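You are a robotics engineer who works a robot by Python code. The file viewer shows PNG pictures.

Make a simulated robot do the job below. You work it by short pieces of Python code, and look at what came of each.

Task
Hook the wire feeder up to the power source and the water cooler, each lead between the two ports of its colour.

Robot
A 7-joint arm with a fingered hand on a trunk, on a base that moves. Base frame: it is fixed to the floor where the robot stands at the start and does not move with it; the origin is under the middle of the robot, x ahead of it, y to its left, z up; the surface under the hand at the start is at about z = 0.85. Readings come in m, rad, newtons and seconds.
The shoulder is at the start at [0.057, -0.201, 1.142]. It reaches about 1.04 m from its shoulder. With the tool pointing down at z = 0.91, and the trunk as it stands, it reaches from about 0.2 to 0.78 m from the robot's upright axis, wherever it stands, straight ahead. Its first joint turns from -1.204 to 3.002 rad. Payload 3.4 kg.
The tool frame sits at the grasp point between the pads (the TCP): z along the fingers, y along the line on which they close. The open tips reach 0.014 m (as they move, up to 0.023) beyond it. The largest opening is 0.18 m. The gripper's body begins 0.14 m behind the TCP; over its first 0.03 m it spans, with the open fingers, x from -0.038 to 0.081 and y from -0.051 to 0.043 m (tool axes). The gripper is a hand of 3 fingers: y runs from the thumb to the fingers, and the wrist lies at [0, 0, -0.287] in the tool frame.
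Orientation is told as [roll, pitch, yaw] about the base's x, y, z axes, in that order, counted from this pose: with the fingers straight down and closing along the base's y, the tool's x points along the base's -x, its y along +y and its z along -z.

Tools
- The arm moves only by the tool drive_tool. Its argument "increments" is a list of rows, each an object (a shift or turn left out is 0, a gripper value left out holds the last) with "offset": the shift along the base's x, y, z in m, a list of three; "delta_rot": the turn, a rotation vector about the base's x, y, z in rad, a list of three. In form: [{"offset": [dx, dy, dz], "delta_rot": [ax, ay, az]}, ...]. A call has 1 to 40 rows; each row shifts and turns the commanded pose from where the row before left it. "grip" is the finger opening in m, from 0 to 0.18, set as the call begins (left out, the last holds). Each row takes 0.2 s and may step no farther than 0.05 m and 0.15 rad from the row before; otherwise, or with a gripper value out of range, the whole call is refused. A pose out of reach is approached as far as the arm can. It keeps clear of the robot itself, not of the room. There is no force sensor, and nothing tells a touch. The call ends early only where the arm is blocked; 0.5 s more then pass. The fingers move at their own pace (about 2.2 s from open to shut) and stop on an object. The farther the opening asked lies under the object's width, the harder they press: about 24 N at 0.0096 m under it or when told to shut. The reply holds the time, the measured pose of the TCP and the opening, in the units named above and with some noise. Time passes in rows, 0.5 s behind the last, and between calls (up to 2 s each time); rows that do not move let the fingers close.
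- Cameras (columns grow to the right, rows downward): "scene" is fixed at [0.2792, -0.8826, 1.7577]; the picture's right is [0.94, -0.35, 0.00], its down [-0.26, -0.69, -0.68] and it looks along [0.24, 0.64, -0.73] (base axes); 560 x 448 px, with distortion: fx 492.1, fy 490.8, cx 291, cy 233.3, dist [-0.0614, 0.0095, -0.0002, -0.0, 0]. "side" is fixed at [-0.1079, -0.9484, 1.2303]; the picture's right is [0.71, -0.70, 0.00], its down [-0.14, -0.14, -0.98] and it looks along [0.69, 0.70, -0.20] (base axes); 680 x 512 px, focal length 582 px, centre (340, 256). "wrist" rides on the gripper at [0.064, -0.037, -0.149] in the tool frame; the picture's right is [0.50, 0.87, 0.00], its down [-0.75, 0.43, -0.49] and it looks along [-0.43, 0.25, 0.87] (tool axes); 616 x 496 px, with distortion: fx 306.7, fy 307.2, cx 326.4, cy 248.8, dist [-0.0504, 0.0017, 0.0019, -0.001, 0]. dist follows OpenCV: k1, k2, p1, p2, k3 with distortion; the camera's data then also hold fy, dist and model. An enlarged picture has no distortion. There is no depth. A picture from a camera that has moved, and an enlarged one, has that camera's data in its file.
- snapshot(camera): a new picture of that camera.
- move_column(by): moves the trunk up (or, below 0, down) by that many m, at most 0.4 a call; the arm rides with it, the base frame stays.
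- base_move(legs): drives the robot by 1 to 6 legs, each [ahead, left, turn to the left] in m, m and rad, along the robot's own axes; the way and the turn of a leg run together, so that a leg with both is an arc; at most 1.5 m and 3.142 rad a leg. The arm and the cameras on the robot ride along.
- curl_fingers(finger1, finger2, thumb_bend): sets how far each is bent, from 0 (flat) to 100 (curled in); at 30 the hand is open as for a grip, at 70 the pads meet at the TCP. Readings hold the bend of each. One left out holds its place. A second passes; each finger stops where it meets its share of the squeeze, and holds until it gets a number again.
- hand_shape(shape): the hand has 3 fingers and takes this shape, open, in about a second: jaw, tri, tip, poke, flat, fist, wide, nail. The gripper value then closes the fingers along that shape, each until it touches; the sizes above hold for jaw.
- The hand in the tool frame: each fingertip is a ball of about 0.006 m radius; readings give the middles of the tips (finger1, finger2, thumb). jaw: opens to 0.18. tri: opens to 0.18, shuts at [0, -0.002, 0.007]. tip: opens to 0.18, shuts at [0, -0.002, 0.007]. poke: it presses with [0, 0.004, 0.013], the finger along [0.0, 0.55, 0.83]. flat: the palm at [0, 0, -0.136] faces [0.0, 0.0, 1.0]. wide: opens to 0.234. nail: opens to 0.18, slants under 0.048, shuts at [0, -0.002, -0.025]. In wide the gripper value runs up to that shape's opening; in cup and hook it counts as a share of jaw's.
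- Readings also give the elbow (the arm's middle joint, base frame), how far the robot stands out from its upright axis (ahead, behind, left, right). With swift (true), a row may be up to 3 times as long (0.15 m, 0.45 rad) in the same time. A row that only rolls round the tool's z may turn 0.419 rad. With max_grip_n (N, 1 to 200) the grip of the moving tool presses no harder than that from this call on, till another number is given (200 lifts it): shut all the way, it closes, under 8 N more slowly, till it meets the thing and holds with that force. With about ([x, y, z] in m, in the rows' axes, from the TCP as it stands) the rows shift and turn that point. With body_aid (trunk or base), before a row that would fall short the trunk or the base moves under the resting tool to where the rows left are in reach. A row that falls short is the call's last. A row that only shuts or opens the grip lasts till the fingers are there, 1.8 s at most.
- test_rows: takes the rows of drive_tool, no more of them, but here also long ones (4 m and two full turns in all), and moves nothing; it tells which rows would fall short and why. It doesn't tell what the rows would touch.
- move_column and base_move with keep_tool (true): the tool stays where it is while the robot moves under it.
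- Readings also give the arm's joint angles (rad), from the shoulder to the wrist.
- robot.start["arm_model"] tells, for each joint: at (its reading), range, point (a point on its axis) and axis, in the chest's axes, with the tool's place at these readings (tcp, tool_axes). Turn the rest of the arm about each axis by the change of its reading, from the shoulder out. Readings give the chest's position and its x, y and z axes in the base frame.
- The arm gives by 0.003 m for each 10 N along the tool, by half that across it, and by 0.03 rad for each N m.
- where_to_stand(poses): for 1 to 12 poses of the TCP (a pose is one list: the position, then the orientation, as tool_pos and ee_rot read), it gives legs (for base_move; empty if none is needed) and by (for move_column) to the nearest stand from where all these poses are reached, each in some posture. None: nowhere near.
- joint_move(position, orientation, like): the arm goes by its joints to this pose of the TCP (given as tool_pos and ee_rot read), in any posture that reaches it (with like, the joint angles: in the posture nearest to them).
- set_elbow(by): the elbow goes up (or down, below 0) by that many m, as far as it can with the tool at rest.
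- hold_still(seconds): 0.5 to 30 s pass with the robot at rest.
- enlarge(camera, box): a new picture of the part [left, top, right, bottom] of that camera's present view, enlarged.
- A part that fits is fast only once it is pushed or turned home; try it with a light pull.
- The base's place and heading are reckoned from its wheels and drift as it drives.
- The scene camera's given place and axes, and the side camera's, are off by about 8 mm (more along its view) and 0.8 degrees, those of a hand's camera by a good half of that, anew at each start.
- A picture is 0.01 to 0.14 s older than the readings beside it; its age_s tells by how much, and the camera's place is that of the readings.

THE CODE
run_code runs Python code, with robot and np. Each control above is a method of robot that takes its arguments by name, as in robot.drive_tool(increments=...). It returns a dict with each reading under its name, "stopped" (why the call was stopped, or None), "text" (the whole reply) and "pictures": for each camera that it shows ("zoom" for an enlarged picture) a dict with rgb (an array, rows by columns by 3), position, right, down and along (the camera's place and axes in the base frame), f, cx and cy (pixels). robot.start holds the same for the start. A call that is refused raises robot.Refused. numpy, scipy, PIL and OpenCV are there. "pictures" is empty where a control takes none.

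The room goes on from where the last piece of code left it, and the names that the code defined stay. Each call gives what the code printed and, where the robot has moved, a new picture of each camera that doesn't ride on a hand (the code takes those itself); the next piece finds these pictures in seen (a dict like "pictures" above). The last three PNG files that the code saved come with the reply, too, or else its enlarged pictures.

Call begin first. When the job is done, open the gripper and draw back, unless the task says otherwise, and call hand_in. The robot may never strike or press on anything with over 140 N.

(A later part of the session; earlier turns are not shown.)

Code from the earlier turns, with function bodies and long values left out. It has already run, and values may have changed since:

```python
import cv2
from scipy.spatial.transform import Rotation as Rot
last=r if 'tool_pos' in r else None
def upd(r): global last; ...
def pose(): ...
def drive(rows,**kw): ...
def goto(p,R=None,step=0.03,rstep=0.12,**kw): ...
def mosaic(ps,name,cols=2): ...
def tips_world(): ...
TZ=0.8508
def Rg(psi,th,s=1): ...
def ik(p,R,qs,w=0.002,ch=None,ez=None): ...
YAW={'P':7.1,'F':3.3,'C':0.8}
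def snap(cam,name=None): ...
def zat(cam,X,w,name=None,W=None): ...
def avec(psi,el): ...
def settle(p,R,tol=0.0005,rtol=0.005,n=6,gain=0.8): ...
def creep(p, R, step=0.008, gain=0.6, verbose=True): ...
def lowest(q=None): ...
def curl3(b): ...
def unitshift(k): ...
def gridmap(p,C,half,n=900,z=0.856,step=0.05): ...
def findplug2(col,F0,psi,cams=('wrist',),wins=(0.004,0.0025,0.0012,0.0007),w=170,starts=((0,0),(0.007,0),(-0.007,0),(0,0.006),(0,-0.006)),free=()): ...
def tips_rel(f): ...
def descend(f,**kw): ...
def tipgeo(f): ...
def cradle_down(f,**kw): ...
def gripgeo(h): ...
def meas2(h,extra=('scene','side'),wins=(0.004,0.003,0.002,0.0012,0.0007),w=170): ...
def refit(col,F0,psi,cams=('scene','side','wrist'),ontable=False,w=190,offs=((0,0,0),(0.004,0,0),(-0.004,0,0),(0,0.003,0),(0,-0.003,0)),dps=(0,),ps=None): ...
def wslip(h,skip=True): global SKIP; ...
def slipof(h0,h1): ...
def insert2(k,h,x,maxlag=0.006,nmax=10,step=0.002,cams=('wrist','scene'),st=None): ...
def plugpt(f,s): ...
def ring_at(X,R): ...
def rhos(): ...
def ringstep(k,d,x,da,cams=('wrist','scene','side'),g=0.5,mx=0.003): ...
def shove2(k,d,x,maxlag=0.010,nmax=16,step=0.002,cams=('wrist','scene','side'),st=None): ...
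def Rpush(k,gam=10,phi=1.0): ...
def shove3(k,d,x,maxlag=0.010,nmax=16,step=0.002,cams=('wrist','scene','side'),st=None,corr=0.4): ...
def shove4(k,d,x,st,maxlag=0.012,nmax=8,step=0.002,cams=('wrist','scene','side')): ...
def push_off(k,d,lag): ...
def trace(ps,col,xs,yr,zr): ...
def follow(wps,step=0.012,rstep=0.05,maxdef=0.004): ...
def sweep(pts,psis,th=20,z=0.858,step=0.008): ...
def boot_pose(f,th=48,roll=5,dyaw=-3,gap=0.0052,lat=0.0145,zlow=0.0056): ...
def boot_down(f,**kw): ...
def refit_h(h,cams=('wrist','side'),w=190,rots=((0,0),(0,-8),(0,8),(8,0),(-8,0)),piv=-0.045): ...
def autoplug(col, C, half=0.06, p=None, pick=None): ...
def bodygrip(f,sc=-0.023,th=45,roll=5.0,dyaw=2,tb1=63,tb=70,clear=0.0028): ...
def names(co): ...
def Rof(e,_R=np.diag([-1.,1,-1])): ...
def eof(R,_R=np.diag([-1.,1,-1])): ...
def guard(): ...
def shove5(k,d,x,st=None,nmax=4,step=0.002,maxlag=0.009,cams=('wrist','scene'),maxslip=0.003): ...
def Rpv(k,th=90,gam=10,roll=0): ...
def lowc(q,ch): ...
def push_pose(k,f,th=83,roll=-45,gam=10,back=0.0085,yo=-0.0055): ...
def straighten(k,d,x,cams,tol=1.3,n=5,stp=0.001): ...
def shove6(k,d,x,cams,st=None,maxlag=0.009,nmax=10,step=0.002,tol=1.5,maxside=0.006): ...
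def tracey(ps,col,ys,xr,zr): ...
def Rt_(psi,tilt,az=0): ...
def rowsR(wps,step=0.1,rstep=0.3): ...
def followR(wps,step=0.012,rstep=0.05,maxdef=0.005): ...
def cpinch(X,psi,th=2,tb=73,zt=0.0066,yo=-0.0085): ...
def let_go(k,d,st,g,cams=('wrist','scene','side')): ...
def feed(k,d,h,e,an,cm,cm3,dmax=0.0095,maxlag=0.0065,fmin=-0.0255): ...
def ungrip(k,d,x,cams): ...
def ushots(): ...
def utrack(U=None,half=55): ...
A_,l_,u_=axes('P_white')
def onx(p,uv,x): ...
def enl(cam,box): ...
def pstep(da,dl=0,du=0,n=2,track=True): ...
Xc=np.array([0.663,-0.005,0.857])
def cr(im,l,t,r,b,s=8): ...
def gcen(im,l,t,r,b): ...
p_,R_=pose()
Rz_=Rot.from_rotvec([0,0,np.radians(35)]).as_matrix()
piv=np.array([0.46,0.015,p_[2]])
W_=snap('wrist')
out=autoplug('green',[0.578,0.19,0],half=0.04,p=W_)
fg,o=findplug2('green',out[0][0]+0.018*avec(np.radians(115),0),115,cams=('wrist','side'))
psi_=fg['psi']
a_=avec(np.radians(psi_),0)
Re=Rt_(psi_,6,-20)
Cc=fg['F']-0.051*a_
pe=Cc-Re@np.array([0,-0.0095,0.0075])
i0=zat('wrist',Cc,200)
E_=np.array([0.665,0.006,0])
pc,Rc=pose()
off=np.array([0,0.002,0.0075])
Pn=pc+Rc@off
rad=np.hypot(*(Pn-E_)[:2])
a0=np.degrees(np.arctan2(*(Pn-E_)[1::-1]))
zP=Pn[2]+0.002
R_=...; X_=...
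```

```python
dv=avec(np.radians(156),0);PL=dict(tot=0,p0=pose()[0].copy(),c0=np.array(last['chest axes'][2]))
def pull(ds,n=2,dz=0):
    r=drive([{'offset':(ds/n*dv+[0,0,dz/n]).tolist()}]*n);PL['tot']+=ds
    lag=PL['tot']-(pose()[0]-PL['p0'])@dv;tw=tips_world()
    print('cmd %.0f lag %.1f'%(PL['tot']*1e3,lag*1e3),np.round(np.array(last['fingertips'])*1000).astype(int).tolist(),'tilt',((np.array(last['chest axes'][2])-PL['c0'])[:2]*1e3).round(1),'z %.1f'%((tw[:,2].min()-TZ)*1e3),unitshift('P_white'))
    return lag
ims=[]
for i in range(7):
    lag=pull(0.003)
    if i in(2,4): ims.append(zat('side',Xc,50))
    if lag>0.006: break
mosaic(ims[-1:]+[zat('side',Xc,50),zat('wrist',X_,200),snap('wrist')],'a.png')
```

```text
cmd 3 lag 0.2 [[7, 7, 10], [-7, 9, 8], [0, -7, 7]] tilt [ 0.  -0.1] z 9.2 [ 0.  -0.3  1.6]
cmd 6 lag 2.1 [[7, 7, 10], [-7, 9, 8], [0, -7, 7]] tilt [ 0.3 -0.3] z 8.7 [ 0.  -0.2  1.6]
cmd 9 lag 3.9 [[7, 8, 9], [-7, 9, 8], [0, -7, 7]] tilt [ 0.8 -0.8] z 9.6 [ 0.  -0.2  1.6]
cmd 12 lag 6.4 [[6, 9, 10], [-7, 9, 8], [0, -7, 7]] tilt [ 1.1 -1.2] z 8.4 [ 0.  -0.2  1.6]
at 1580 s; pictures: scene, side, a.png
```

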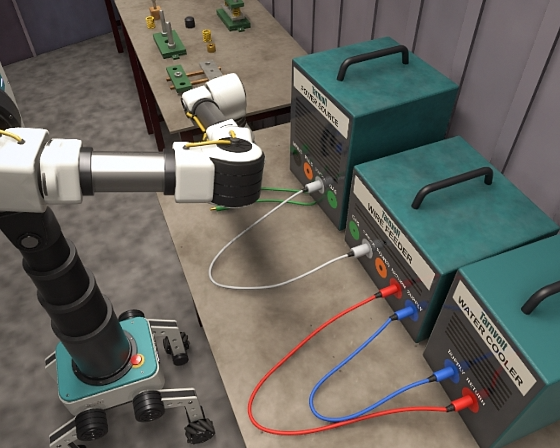

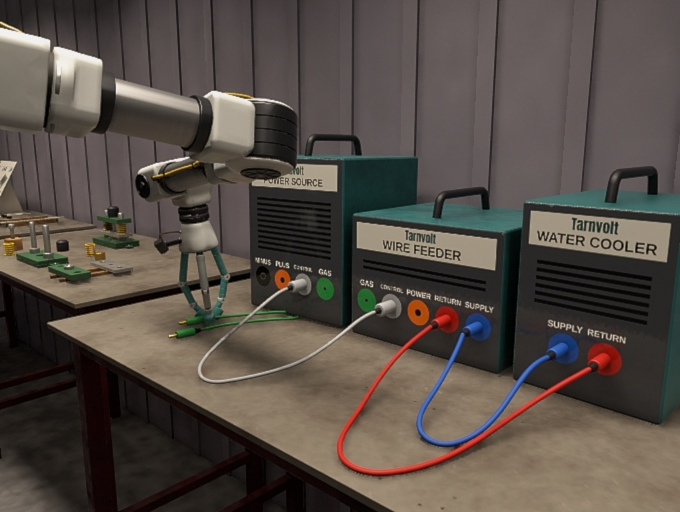

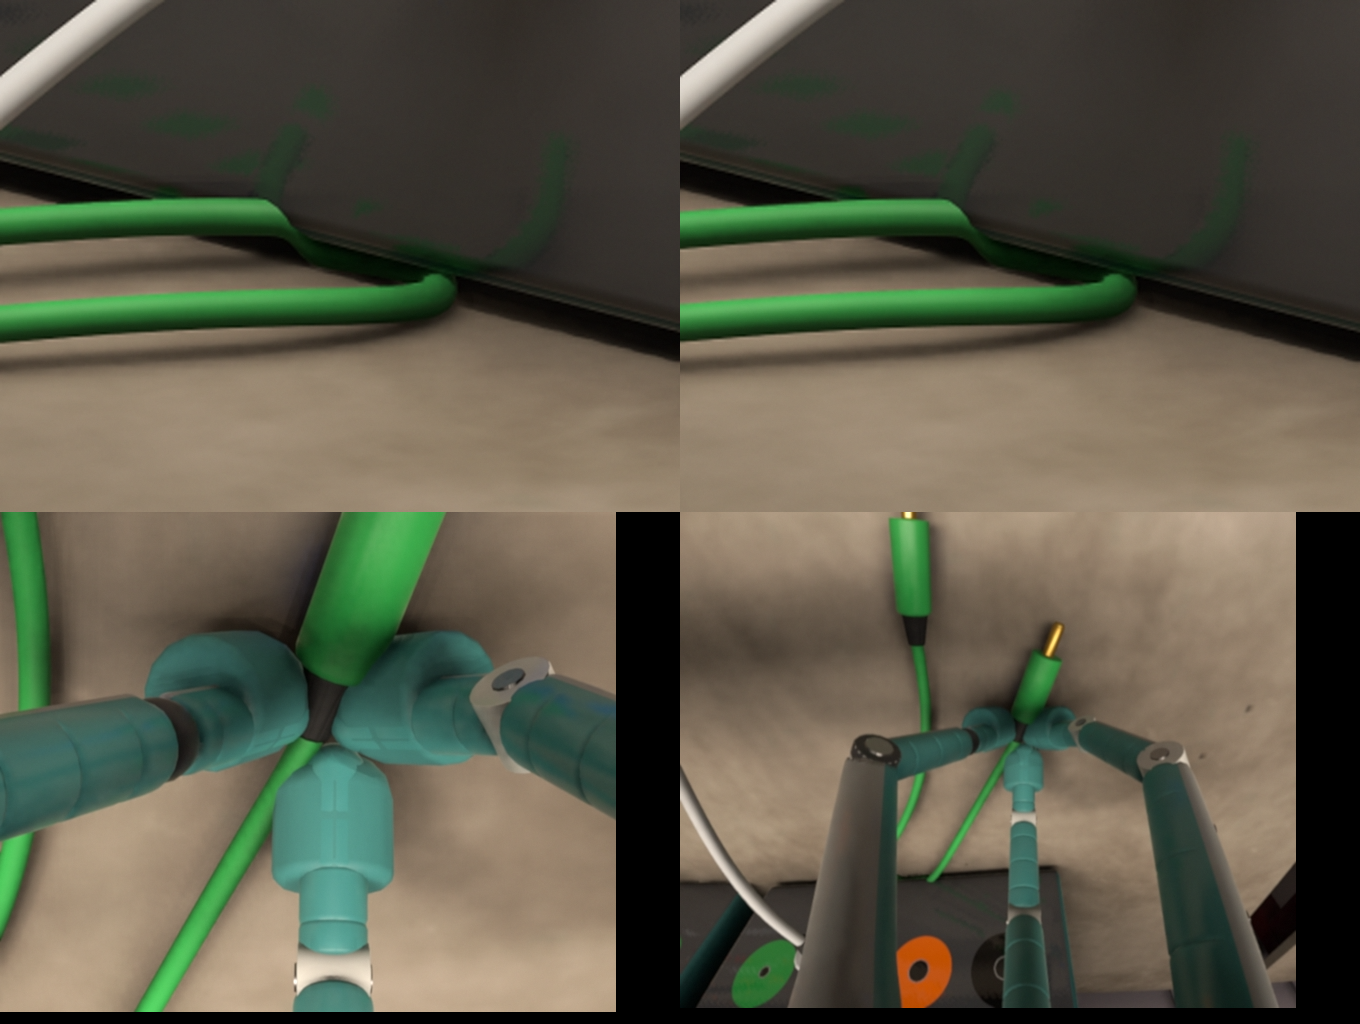

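```python
for i in range(3):
    lag=pull(0.003)
    if lag>0.012: break
i0=zat('side',Xc,50)
for i in range(3):
    upd(robot.hold_still(seconds=3.0));pull(0.0,n=1)
mosaic([i0,zat('side',Xc,50),zat('wrist',X_,200),zat('side',X_,80)],'a.png')
print(last['text'])
```

```text
cmd 15 lag 7.7 [[5, 8, 7], [-8, 8, 9], [0, -7, 7]] tilt [ 1.4 -1.4] z 12.1 [ 0.  -0.2  1.6]
cmd 18 lag 10.3 [[3, 8, 8], [-9, 9, 9], [0, -7, 7]] tilt [ 1.6 -1.6] z 10.0 [ 0.  -0.2  1.6]
cmd 21 lag 7.9 [[0, 9, 7], [-11, 8, 8], [0, -7, 7]] tilt [ 1.5 -1.9] z 11.8 [ 0.  -0.3  1.6]
cmd 21 lag 7.9 [[3, 7, 7], [-8, 4, 7], [0, -6, 7]] tilt [ 0.7 -1.6] z 14.5 [ 0.  -0.2  1.6]
cmd 21 lag 7.9 [[3, 7, 7], [-8, 4, 7], [0, -6, 7]] tilt [ 0.7 -1.6] z 14.6 [ 0.  -0.2  1.6]
cmd 21 lag 7.9 [[3, 7, 7], [-8, 4, 7], [0, -6, 7]] tilt [ 0.7 -1.6] z 14.6 [ 0.  -0.2  1.6]
time: 1592.8
tool_pos: [0.5106, 0.0838, 0.8727]
ee_rot: [0.051, -0.103, -0.53]
opening: 0.0
shape: fingers
bend: [70.0, 69.0, 70.0]
fingertips: [[0.0032, 0.0066, 0.0073], [-0.0082, 0.0039, 0.0074], [0.0005, -0.0062, 0.007]]
joint angles: [1.412, 0.243, -1.791, 1.833, 1.218, -1.384, 0.613]
elbow: [0.3988, -0.262, 1.2332]
joints allow a turn about the tool's z of: [2.793, -3.665]
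trunk travel left (down, up): [-0.411, 0.131]
robot x, y, heading: [-0.0001, -0.0028, 0.001]
stands out: [0.565, 0.255, 0.237, 0.33]
chest position: [0.0092, -0.0044, 1.3034]
chest axes: [[0.9999, 0.0, -0.016], [0.0, 1.0, 0.0036], [0.016, -0.0036, 0.9999]]
at 1593 s; pictures: scene, side, a.png
```

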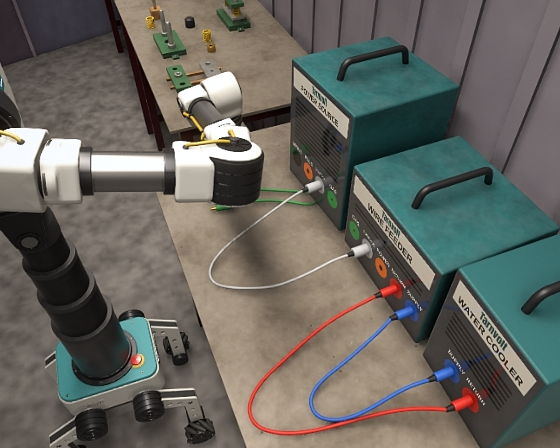

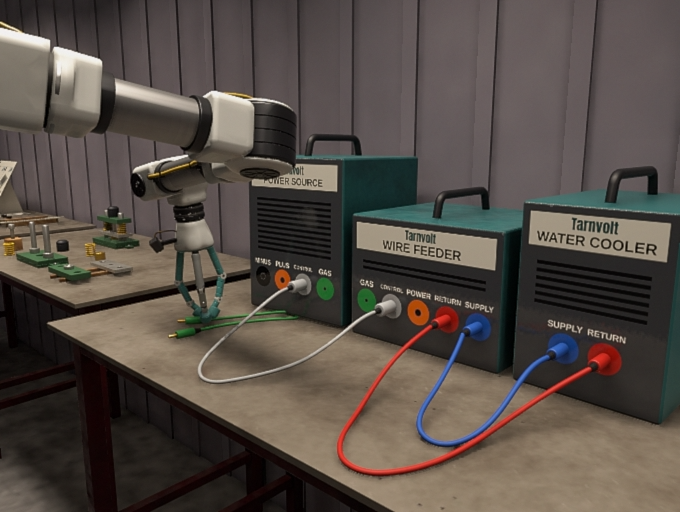

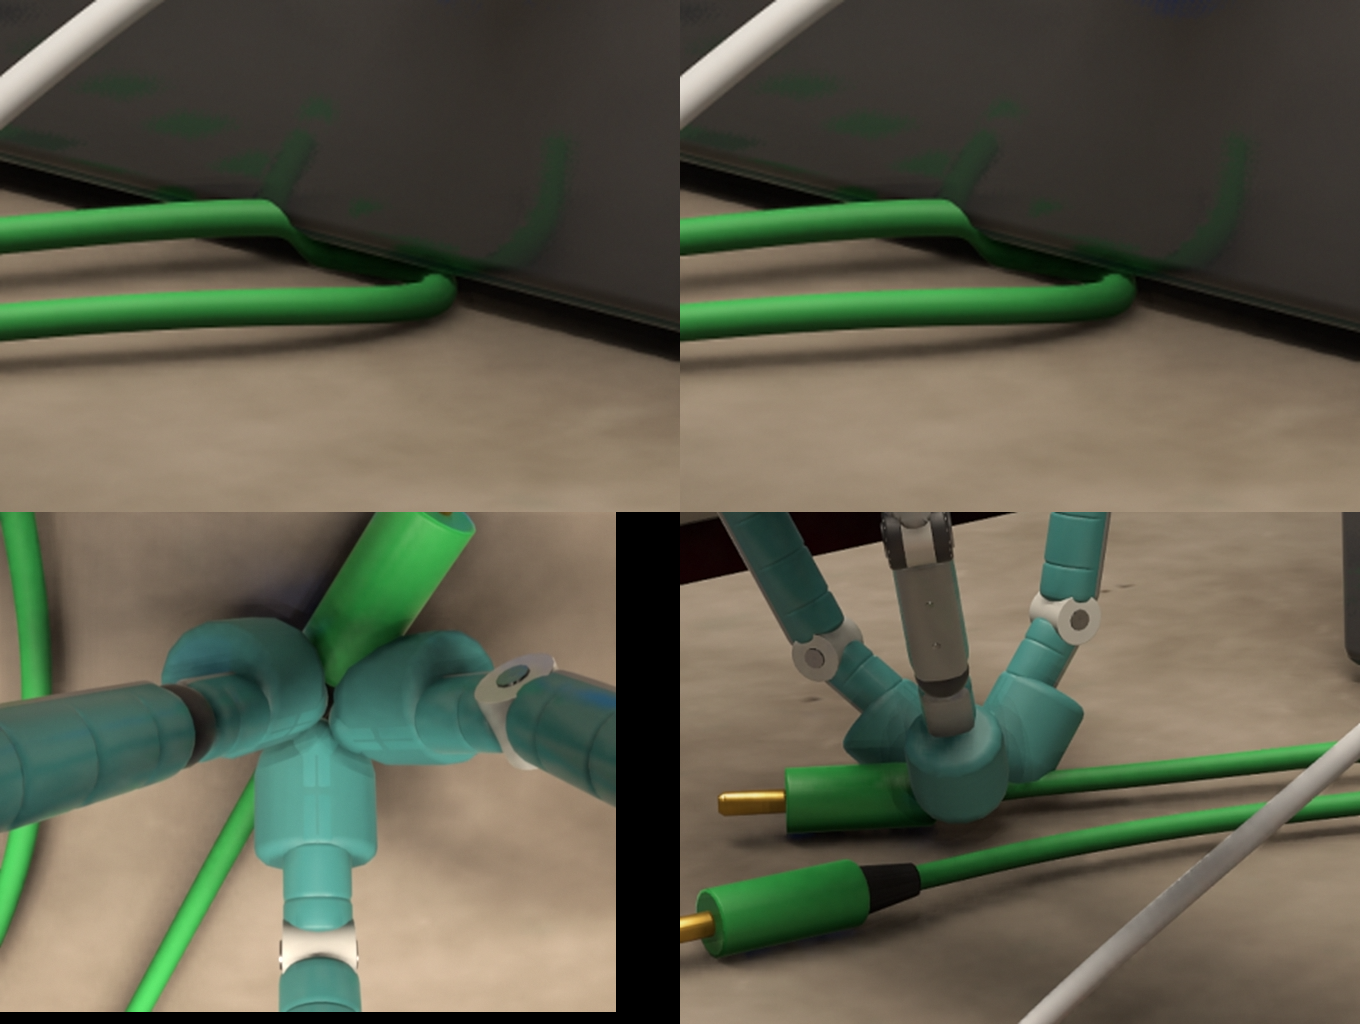

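```python
drive([{'offset':(-0.004*dv).tolist()}]*3)
upd(robot.curl_fingers(thumb_bend=60))
drive([{'offset':[0,0,0.01]}]*5)
curl3(70)
Rc_=Rg(170,0)
goto([0.53,0.17,0.90],Rc_,step=0.02,rstep=0.1)
goto([0.53,0.17,TZ+0.02],Rc_,step=0.01);settle([0.53,0.17,TZ+0.02],Rc_,n=2)
print(last['joint angles'])
p0_=pose()[0].copy();tot=0;CAL=[]
for dz in [-0.002]*8+[0.002]*8:
    drive([{'offset':[0,0,dz]}]);tot+=dz
    lag=pose()[0][2]-p0_[2]-tot
    CAL.append((tot,lag,*last['chest axes'][2][:2],last['chest position'][2]))
    print('cmd %.0f lag %.1f'%(tot*1e3,lag*1e3),np.array(last['chest axes'][2][:2])*1e3,last['chest position'],np.round(np.array(last['fingertips'])*1000).astype(int).tolist())
    if lag>0.011 and dz<0: break
goto([0.53,0.17,0.92],Rc_,step=0.01)
```

```text
at [0.5278 0.1687 0.9004] err [-0.0022 -0.0013  0.0004] rot err 0.004 open 0.0
at [0.5313 0.1715 0.8707] err [ 0.0013  0.0015 -0.0001] rot err 0.005 open 0.0
settled 1 err mm [-1.9  0.4 -0.3] rot [ 0.002 -0.008 -0.009]
[1.407, -0.005, -1.742, 1.445, 1.417, -1.386, 0.079]
cmd -2 lag 0.9 [15.1 -1.2] [0.0079, -0.0017, 1.3052] [[6, 4, 7], [-6, 3, 7], [0, -7, 8]]
cmd -4 lag 1.1 [15.  -1.2] [0.0078, -0.0017, 1.3052] [[6, 4, 7], [-6, 3, 7], [0, -7, 8]]
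cmd -6 lag -0.4 [15.1 -1.2] [0.0078, -0.0017, 1.3052] [[6, 4, 7], [-6, 3, 7], [0, -7, 8]]
cmd -8 lag 1.1 [14.9 -1.2] [0.0076, -0.0017, 1.3052] [[6, 4, 7], [-6, 3, 7], [0, -7, 8]]
cmd -10 lag 2.7 [14.2 -1.5] [0.0068, -0.0024, 1.305] [[5, 3, 6], [-5, 4, 7], [0, -8, 7]]
cmd -12 lag 5.4 [13.5 -1.9] [0.0064, -0.0021, 1.3056] [[4, 3, 7], [-6, 3, 8], [0, -8, 7]]
cmd -14 lag 7.8 [13.2 -1.7] [0.0062, -0.0018, 1.3056] [[4, 4, 8], [-6, 2, 7], [0, -7, 8]]
cmd -16 lag 8.5 [13.7 -1.6] [0.0066, -0.0017, 1.3056] [[8, 4, 5], [-4, 4, 6], [0, -6, 6]]
cmd -14 lag 5.8 [13.5 -1.2] [0.0057, -0.0012, 1.3063] [[3, 3, 6], [-7, 2, 6], [0, -7, 6]]
cmd -12 lag 6.8 [14.  -1.6] [0.0067, -0.0017, 1.3052] [[9, 2, 8], [-4, 4, 8], [1, -6, 8]]
cmd -10 lag 3.1 [14.3 -1.5] [0.0071, -0.0016, 1.305] [[4, 5, 7], [-9, 2, 7], [0, -6, 8]]
cmd -8 lag 1.2 [14.7 -1.2] [0.0079, -0.0011, 1.305] [[7, 4, 7], [-4, 5, 6], [0, -7, 7]]
cmd -6 lag -0.0 [14.9 -1.2] [0.0082, -0.0012, 1.305] [[6, 4, 8], [-6, 4, 8], [0, -6, 8]]
cmd -4 lag 0.4 [15.  -1.2] [0.0083, -0.0012, 1.305] [[6, 4, 8], [-6, 4, 8], [0, -6, 7]]
cmd -2 lag 1.3 [15.  -1.3] [0.0083, -0.0013, 1.305] [[6, 4, 8], [-6, 4, 8], [0, -6, 7]]
cmd 0 lag 0.7 [15.1 -1.2] [0.0084, -0.0012, 1.305] [[6, 4, 8], [-6, 4, 8], [0, -6, 7]]
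at [0.5309 0.17   0.9203] err [0.0009 0.     0.0003] rot err 0.002 open 0.0
at 1615 s; pictures: scene, side
```

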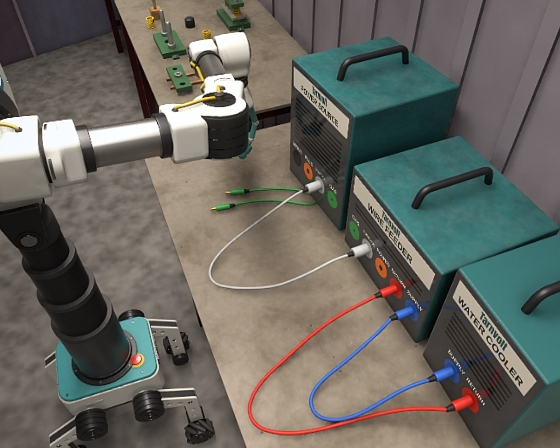

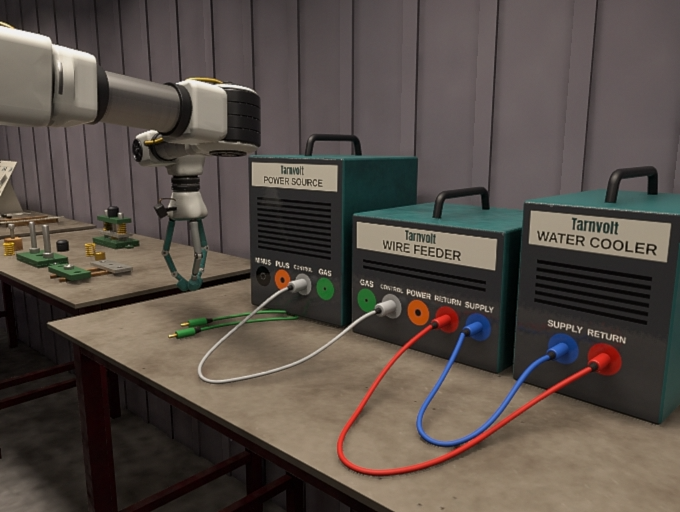

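```python
goto([0.52,0.08,1.05],Rg(100,10),step=0.025,rstep=0.12)
goto([0.53,0.02,1.11],Rg(25,45),step=0.025,rstep=0.12);print(last['joint angles'],lowest())
Xp=np.array([0.654,0.113,1.196])-0.125*l_;Xp[2]=1.163
Rv_=Rpv('P_white',106,0,-90);zv=Rv_[:,2]
pp=Xp-0.06*zv
rows_=rowsR([([0.57,-0.01,1.14],Rpv('P_white',80,0,-45)),(pp,Rv_)],0.015,0.08)
print(robot.test_rows(increments=rows_[:40])['text'],len(rows_))
q_=np.array(last['joint angles'])
for p2,R2 in [([0.57,-0.01,1.14],Rpv('P_white',80,0,-45)),(pp,Rv_),(Xp,Rv_)]:
    q_,e_,pts_=ik(np.array(p2),R2,q_);print(q_.round(2),e_,pts_[3].round(2),pts_[5].round(2),lowest(q_))
mosaic([zat('scene',np.array([0.56,0.03,0.86]),130),zat('side',Xc,50)],'a.png')
```

```text
at [0.5204 0.0821 1.0487] err [ 0.0004  0.0021 -0.0013] rot err 0.005 open 0.0
at [0.5283 0.0175 1.1118] err [-0.0017 -0.0025  0.0018] rot err 0.006 open 0.0
[1.326, 0.682, -1.447, 2.477, 0.658, -1.506, 2.876] {'elbow': 0.283, 'wrist': 0.396, 'fore': 0.366}
every row is in reach
fingertips at the last pose, as now bent (base frame): [[0.62, -0.024, 1.166], [0.625, -0.035, 1.165], [0.621, -0.03, 1.155]] 24
[ 1.41  0.48 -2.05  2.3  -0.27 -1.88  2.7 ] 2.67301828421824e-05 [ 0.37 -0.36  1.23] [ 0.29 -0.01  1.18] {'elbow': 0.286, 'wrist': 0.254, 'fore': 0.208}
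[ 1.82  0.75 -2.48  2.2  -0.66 -1.21  2.33] 2.8776324264648614e-05 [ 0.32 -0.45  1.35] [ 0.35 -0.15  1.16] {'elbow': 0.405, 'wrist': 0.242, 'fore': 0.209}
[ 1.81  0.65 -2.42  2.03 -0.6  -1.12  2.38] 3.919339039936216e-06 [ 0.34 -0.42  1.35] [ 0.41 -0.12  1.16] {'elbow': 0.408, 'wrist': 0.242, 'fore': 0.212}
at 1621 s; pictures: scene, side, a.png
```

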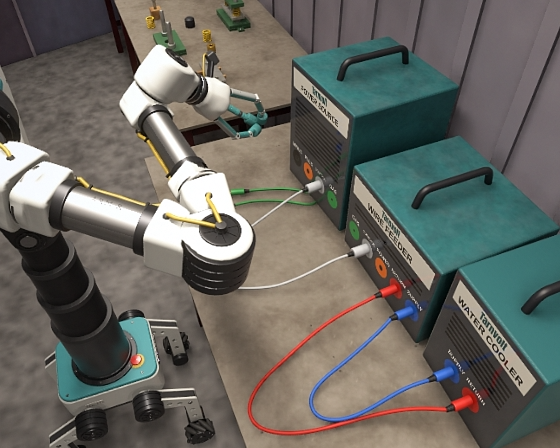

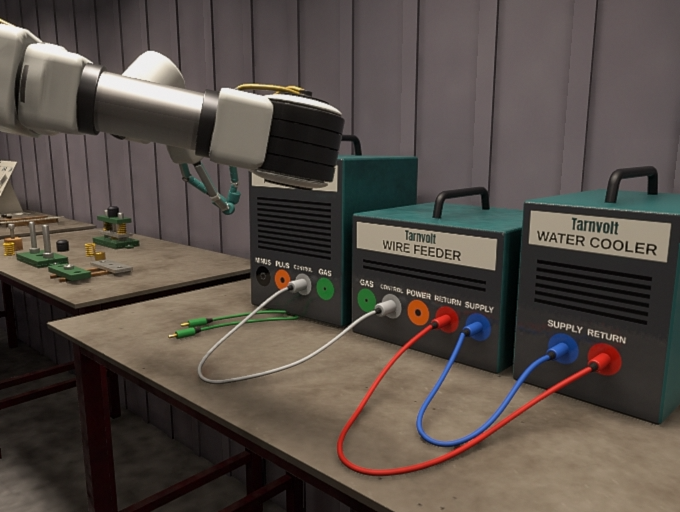

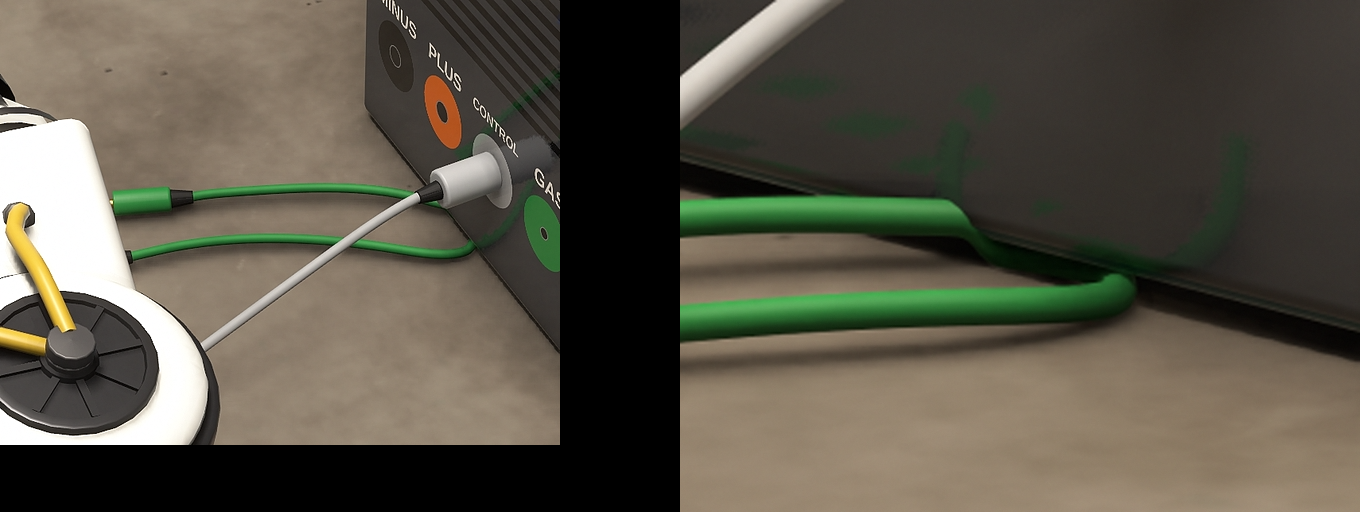

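```python
def Rup(th,roll): return Rg(YAW['P'],th)@Rot.from_rotvec([0,0,np.radians(roll)]).as_matrix()
Rv_=Rup(106,-90);zv=Rv_[:,2];print(Rv_.round(2))
pp=Xp-0.06*zv
wps=[([0.57,-0.0,1.13],Rup(80,-45)),(pp,Rv_)]
rows_=rowsR(wps,0.015,0.08)
print(robot.test_rows(increments=rows_[:40])['text'],len(rows_))
q_=np.array(last['joint angles'])
for p2,R2 in wps+[(Xp,Rv_)]:
    q_,e_,pts_=ik(np.array(p2),R2,q_);print(q_.round(2),round(e_,4),pts_[3].round(2),pts_[5].round(2),lowest(q_))
ok=followR(wps,step=0.015,rstep=0.08)
print(last['joint angles'],last['elbow'])
```

```text
[[-0.12 -0.27  0.95]
 [ 0.99 -0.03  0.12]
 [ 0.    0.96  0.28]]
every row is in reach
fingertips at the last pose, as now bent (base frame): [[0.618, -0.011, 1.151], [0.62, -0.023, 1.15], [0.621, -0.016, 1.14]] 24
[ 1.36  0.57 -1.99  2.33 -0.31 -1.68  2.63] 0.0 [ 0.35 -0.39  1.22] [ 0.29 -0.03  1.18] {'elbow': 0.273, 'wrist': 0.259, 'fore': 0.211}
[ 1.5   0.46 -2.36  1.99 -0.68 -1.78  2.24] 0.0 [ 0.37 -0.36  1.26] [ 0.34 -0.05  1.07] {'elbow': 0.309, 'wrist': 0.146, 'fore': 0.112}
[ 1.55  0.45 -2.32  1.87 -0.62 -1.64  2.28] 0.0 [ 0.38 -0.35  1.27] [ 0.4  -0.05  1.08] {'elbow': 0.327, 'wrist': 0.163, 'fore': 0.13}
at [0.5708 0.0001 1.128 ] err [ 0.0008  0.0001 -0.002 ] rot err 0.003 open 0.0
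   finger give 0.0 [ 1.25  0.58 -1.88  2.33 -0.36 -1.67  2.52] {'elbow': 0.239, 'wrist': 0.259, 'fore': 0.21}
at [ 0.6131 -0.0193  1.1452] err [ 0.0009 -0.0011 -0.0013] rot err 0.006 open 0.0
   finger give 0.0 [ 1.3   0.57 -2.11  1.98 -0.84 -1.64  2.07] {'elbow': 0.249, 'wrist': 0.147, 'fore': 0.106}
[1.297, 0.567, -2.107, 1.976, -0.84, -1.639, 2.066] [0.3469, -0.3869, 1.195]
at 1627 s; pictures: scene, side
```

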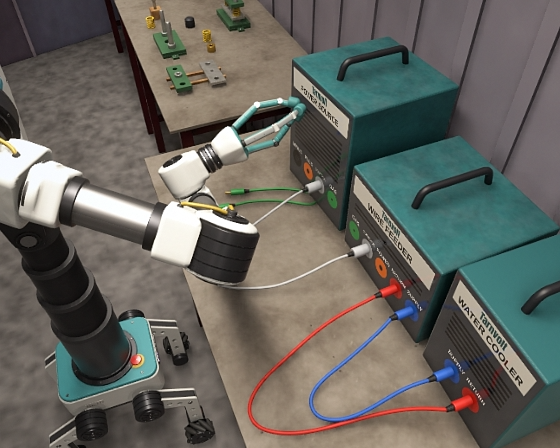

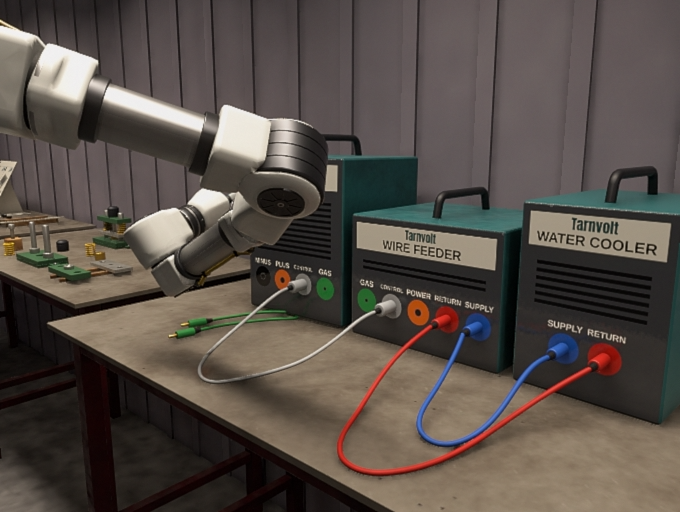

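```python
ps_=Xp-0.024*A_;ps_[2]=1.155
goto(ps_,Rv_,step=0.008);settle(ps_,Rv_,n=2)
U0=ushots()
PS=dict(tot=np.zeros(3),p0=pose()[0].copy(),c0=np.array(last['chest axes'][2]))
def pstep(da,dl=0,du=0,n=2):
    v=da*A_+dl*l_+du*u_
    r=upd(robot.drive_tool(increments=[{'offset':(v/n).tolist()}]*n))
    PS['tot']=PS['tot']+v
    lag=np.array([A_,l_,u_])@(PS['tot']-(pose()[0]-PS['p0']))
    t=utrack();dc=PS['c0']-np.array(last['chest axes'][2])
    Fz=lag[2]/0.0003;Fx=(dc[0]*8000+Fz*0.67)/1.17;Fy=dc[1]*9000/1.17;F=np.sqrt(Fx**2+Fy**2+Fz**2)
    print('cmd %.0f'%(A_@PS['tot']*1e3),'lag',(lag*1e3).round(1),'F %.0f (%.0f %.0f %.0f)'%(F,Fx,Fy,Fz),t['fr'],t['gas'],np.round(np.array(last['fingertips'])*1000).astype(int).tolist())
    return lag,F,t,r['stopped']
for i in range(16):
    lag,F_,t,s_=pstep(0.003,du=0.0012)
    if s_ or np.linalg.norm(lag)>0.023 or F_>75 or t['gas'][2]>3: break
mosaic([snap('wrist'),zat('scene',Xp,120),zat('side',Xc,50),zat('scene',np.array([0.62,0.0,0.86]),100)],'a.png')
```

```text
at [ 0.6444 -0.0139  1.157 ] err [-0.0012  0.0001  0.002 ] rot err 0.005 open 0.0
settled 1 err mm [-1.   0.3  0.5] rot [-0.004 -0.002  0.005]
cmd 3 lag [ 1.2 -0.7 -0.9] F 3 (-2 0 -3) [-0. -0. -0.] [-0. -0. -0.] [[6, 4, 8], [-6, 4, 8], [0, -6, 7]]
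cmd 6 lag [1.3 0.3 0.9] F 3 (2 0 3) [ 0.  0. -0.] [-0. -0.  0.] [[6, 4, 8], [-6, 4, 8], [0, -6, 7]]
cmd 9 lag [ 3.  -1.1  0.2] F 5 (4 1 1) [0.1 0.  0. ] [0. 0. 0.] [[6, 4, 8], [-6, 4, 8], [0, -6, 8]]
cmd 12 lag [ 5.5 -1.1  1.2] F 13 (11 5 4) [0.2 0.1 0.1] [0.1 0.1 0. ] [[6, 4, 8], [-6, 4, 8], [0, -6, 7]]
cmd 15 lag [ 6.6 -1.2  4.2] F 27 (21 8 14) [0.1 0.1 0.1] [0.1 0.1 0.1] [[6, 4, 8], [-6, 4, 8], [1, -5, 6]]
cmd 18 lag [ 8.5 -1.5  2.3] F 26 (24 7 8) [ 0.5 -0.   0.5] [ 0.1 -0.2  0.5] [[6, 4, 8], [-6, 2, 6], [0, -7, 5]]
cmd 21 lag [11.8 -1.5  3.4] F 37 (34 9 11) [0.6 0.  0.5] [ 0.2 -0.1  0.6] [[6, 4, 8], [-6, 2, 6], [0, -8, 6]]
cmd 24 lag [14.9 -1.   6. ] F 51 (44 15 20) [0.8 0.1 0.6] [ 0.3 -0.1  0.6] [[7, 4, 8], [-6, 4, 7], [0, -5, 6]]
cmd 27 lag [16.  -2.   8.4] F 61 (50 19 28) [1.2 0.2 1.1] [0.5 0.2 0.9] [[6, 5, 8], [-5, 5, 7], [0, -4, 6]]
cmd 30 lag [20.8 -0.8  7.8] F 70 (59 28 26) [1.2 0.  1.1] [0.6 0.2 1. ] [[5, 3, 8], [-6, 3, 8], [0, -6, 7]]
cmd 33 lag [21.  -1.3 10.3] F 78 (63 31 34) [1.3 0.1 1.1] [0.6 0.2 1. ] [[6, 4, 5], [-6, 4, 6], [0, -4, 4]]
at 1641 s; pictures: scene, side, a.png
```

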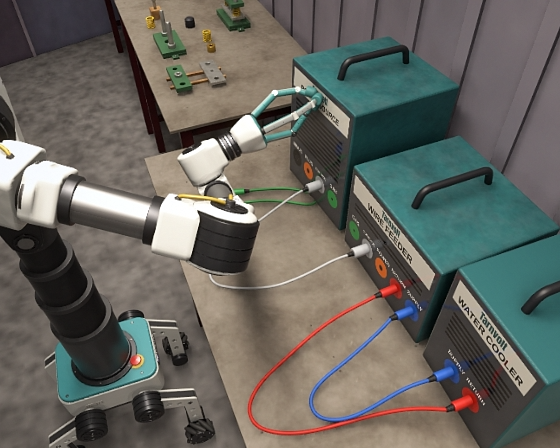

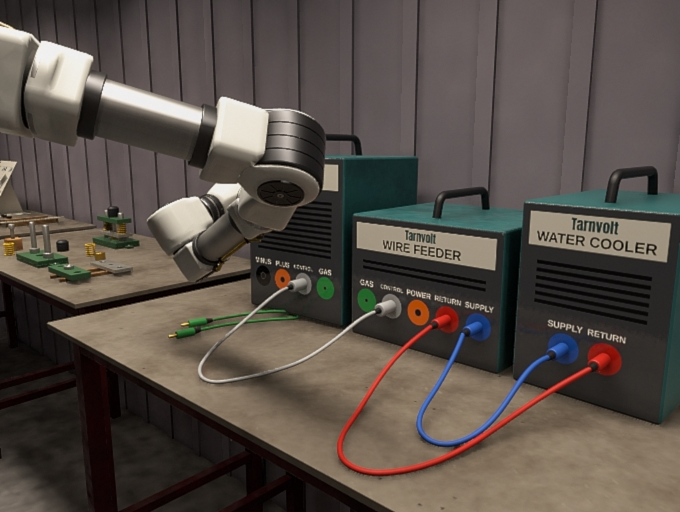

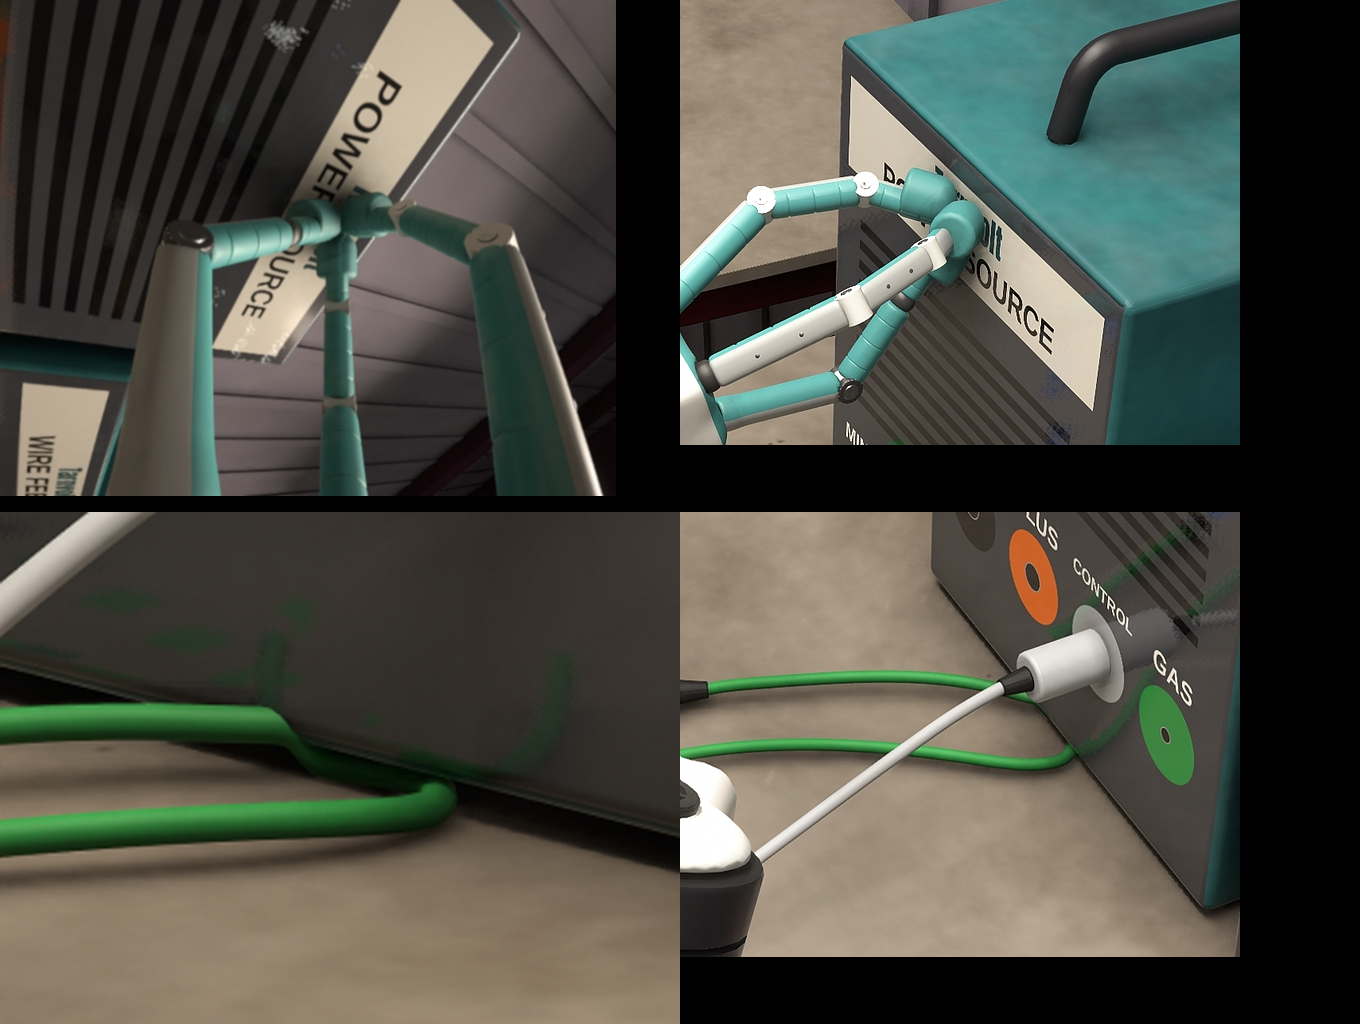

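```python
print('P',unitshift('P_white'),'F',unitshift('F_white'),'C',unitshift('C_blue'))
U1=ushots()
def shift2(a,b,box):
    l,t,r,bt=box;T=a['rgb'][t:bt,l:r].astype(np.float32);m=cv2.matchTemplate(b['rgb'][max(t-15,0):bt+15,max(l-15,0):r+15].astype(np.float32),T,cv2.TM_CCOEFF_NORMED);i,j=np.unravel_index(m.argmax(),m.shape)
    di=0.5*(m[i-1,j]-m[i+1,j])/(m[i-1,j]-2*m[i,j]+m[i+1,j]);dj=0.5*(m[i,j-1]-m[i,j+1])/(m[i,j-1]-2*m[i,j]+m[i,j+1])
    return np.round([j+dj-15,i+di-15],2)
a,b=U0[('gas','side')],U1[('gas','side')]
print('P gas',shift2(a,b,(280,130,400,330)),'F gas',shift2(a,b,(525,190,650,400)),'P orange',shift2(a,b,(30,80,140,240)))
print(utrack(U1))
mosaic([a,b],'a.png')
```

```text
P [ 0.1 -0.9  3.2] F [ 0.  -0.1  0.1] C [-0.  0. -0.]
P gas [ 1.07 -3.42] F gas [0. 0.] P orange [ 0.92 -3.22]
{'fr': array([1.3, 0.1, 1.1]), 'rr': array([1. , 0.7, 0.1]), 'gas': array([0.6, 0.2, 1. ])}
at 1641 s; pictures: a.png
```

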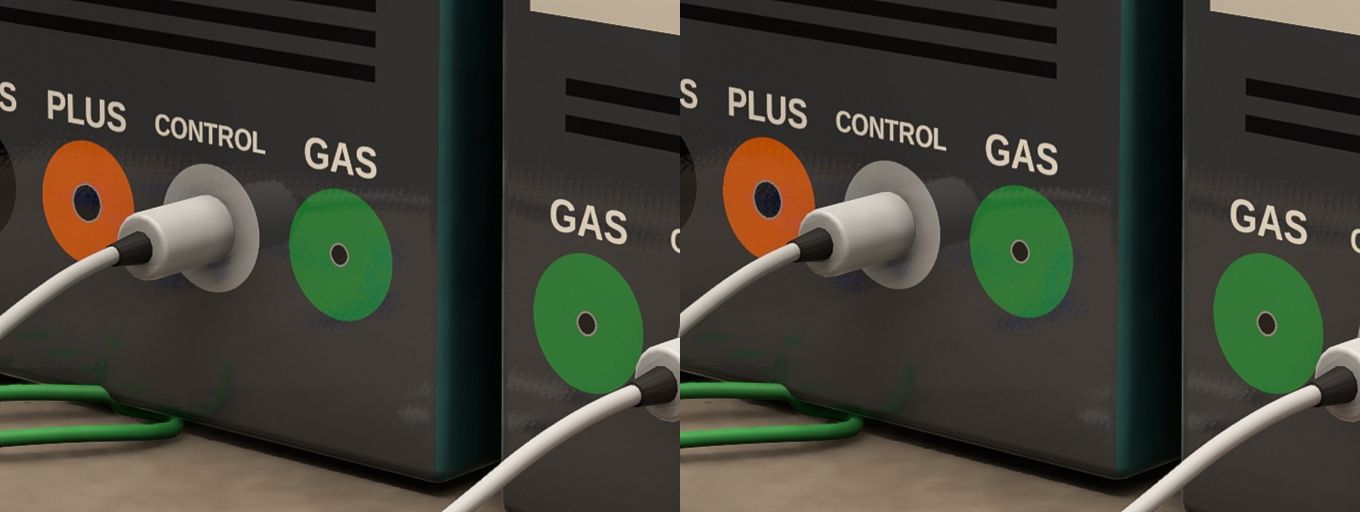

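```python
for (da,dl,du) in [(0,-0.002,0.001),(0,-0.002,0.0015),(0.001,-0.002,0.0015),(0.001,0,0.0015),(0.0015,0,0.0015),(0.0015,0,0.001)]:
    lag,F_,t,s_=pstep(da,dl,du)
    if s_ or np.linalg.norm(lag)>0.031 or F_>93 or t['gas'][2]>3.5: break
print(last['text'])
mosaic([snap('wrist'),zat('scene',Xp,120),zat('side',Xc,50),zat('scene',np.array([0.62,0.0,0.86]),100)],'a.png')
```

```text
cmd 33 lag [22.8 -1.8 10.8] F 80 (66 27 36) [1.3 0.1 1.1] [0.6 0.2 1.1] [[6, 4, 9], [-6, 3, 9], [0, -4, 7]]
cmd 33 lag [23.  -3.7 10.9] F 74 (63 15 36) [1.3 0.1 1.1] [0.6 0.2 1.1] [[6, 3, 7], [-6, 2, 7], [0, -5, 6]]
cmd 34 lag [24.  -8.1 14. ] F 85 (70 13 47) [1.4 0.1 1.2] [0.6 0.2 1.1] [[6, 4, 8], [-6, 4, 8], [0, -4, 7]]
cmd 35 lag [24.1 -7.4 14.6] F 86 (70 8 49) [2.  0.1 1.8] [0.8 0.1 1.8] [[7, 4, 7], [-4, 5, 7], [0, -5, 7]]
cmd 36 lag [25.  -6.3 13.8] F 86 (73 8 46) [2.  0.3 1.6] [0.7 0.1 1.6] [[5, 3, 8], [-6, 3, 7], [0, -6, 5]]
cmd 38 lag [27.3 -6.5 15.2] F 93 (78 11 51) [2.8 0.5 2.2] [1.2 0.6 2.1] [[6, 2, 8], [-6, 3, 8], [0, -6, 6]]
time: 1645.9
tool_pos: [0.6572, -0.0125, 1.1605]
ee_rot: [1.818, 0.003, -1.44]
opening: 0.0
shape: fingers
bend: [70.0, 70.0, 69.0]
fingertips: [[0.0057, 0.0021, 0.0079], [-0.0064, 0.0033, 0.0082], [0.0001, -0.0058, 0.0061]]
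joint angles: [1.353, 0.553, -2.063, 1.897, -0.735, -1.515, 2.096]
elbow: [0.3553, -0.3777, 1.2144]
joints allow a turn about the tool's z of: [2.094, -5.411]
trunk travel left (down, up): [-0.411, 0.131]
robot x, y, heading: [-0.0002, -0.0028, 0.001]
stands out: [0.675, 0.257, 0.237, 0.463]
chest position: [-0.0018, -0.0059, 1.3068]
chest axes: [[1.0, 0.0, -0.0074], [0.0001, 1.0, 0.0047], [0.0074, -0.0047, 1.0]]
at 1646 s; pictures: scene, side, a.png
```

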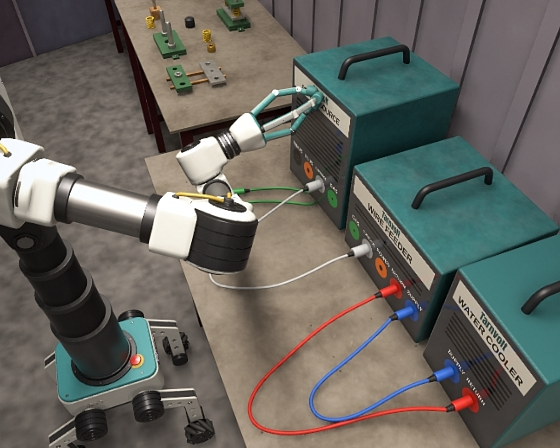

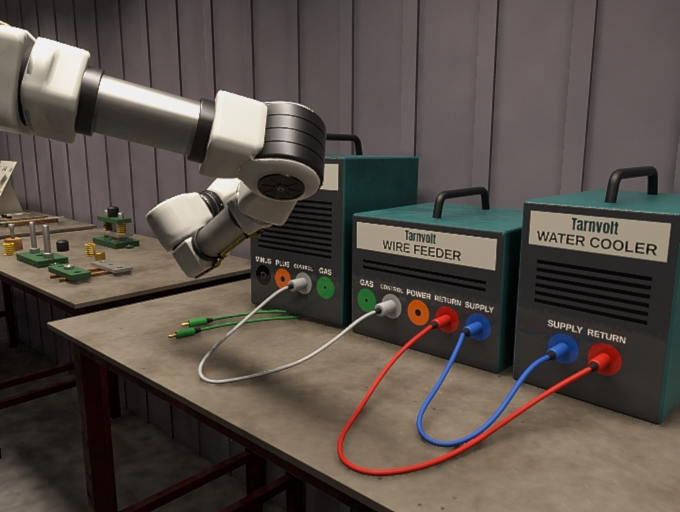

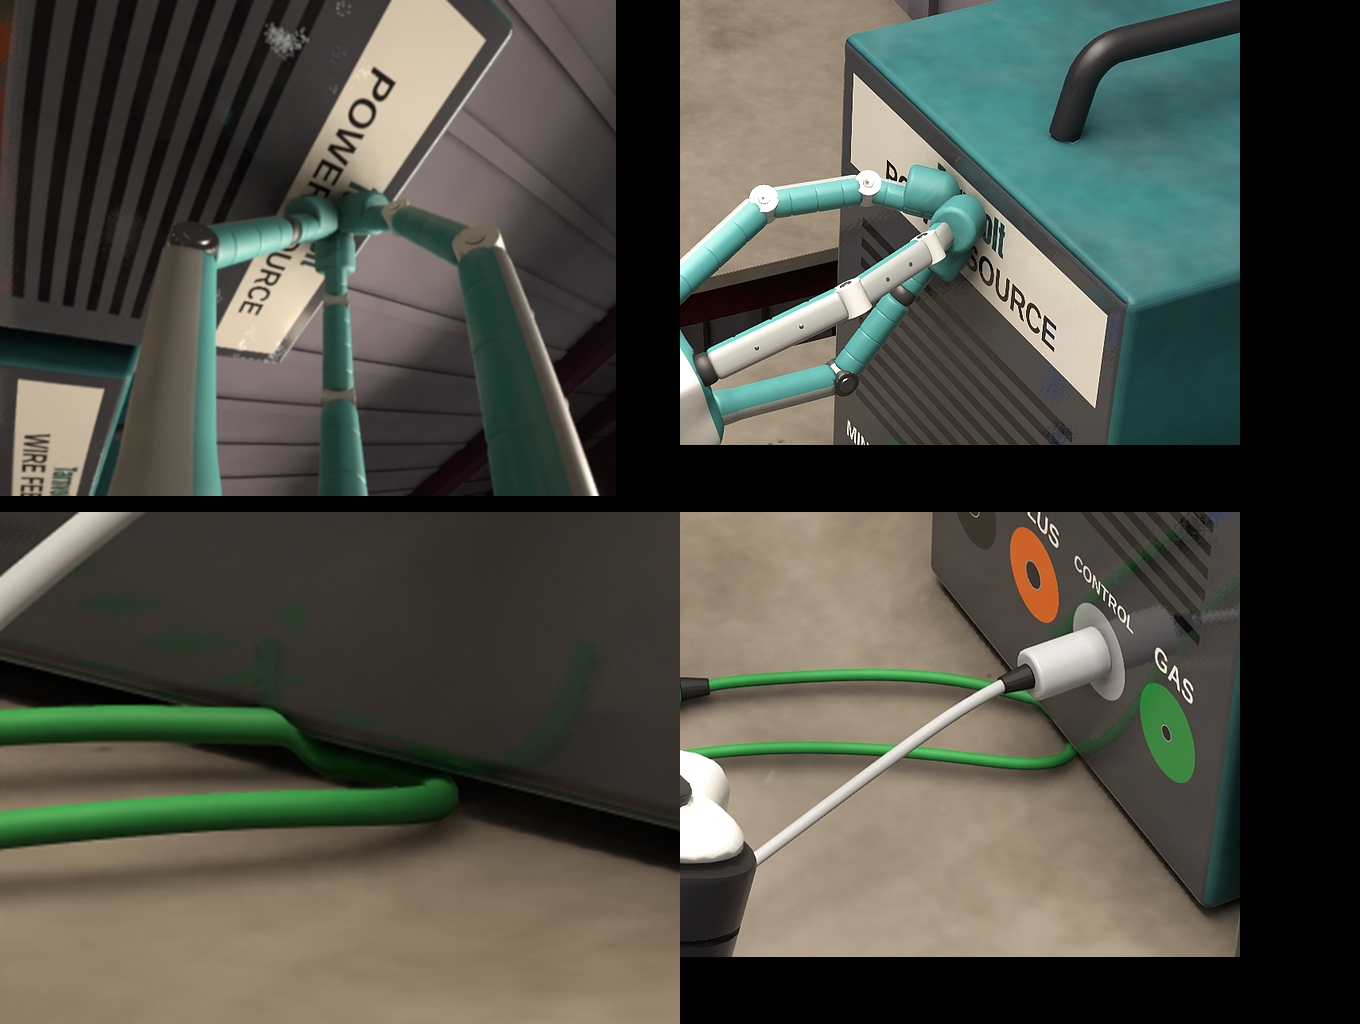

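```python
ims=[]
for i in range(5):
    lag,F_,t,s_=pstep(0.0012,0,0.0011)
    ims.append(zat('side',Xc,50))
    if s_ or np.linalg.norm(lag)>0.035 or F_>100 or t['gas'][2]>5: break
mosaic(ims[-3:]+[zat('scene',np.array([0.62,0.0,0.86]),100)],'a.png')
```

```text
cmd 39 lag [28.2 -6.8 13.1] F 92 (80 13 44) [2.7 0.2 2.4] [1.  0.2 2.3] [[6, 2, 8], [-6, 1, 8], [0, -3, 7]]
cmd 40 lag [29.7 -6.5 14.1] F 97 (84 15 47) [2.5 0.3 2.1] [1.  0.4 2. ] [[6, 0, 8], [-6, 1, 8], [0, -6, 7]]
cmd 42 lag [31.5 -7.2 14.3] F 99 (85 16 48) [3.9 0.4 3.1] [1.4 0.4 3.1] [[6, 0, 8], [-6, 0, 8], [0, -6, 7]]
at 1648 s; pictures: scene, side, a.png
```

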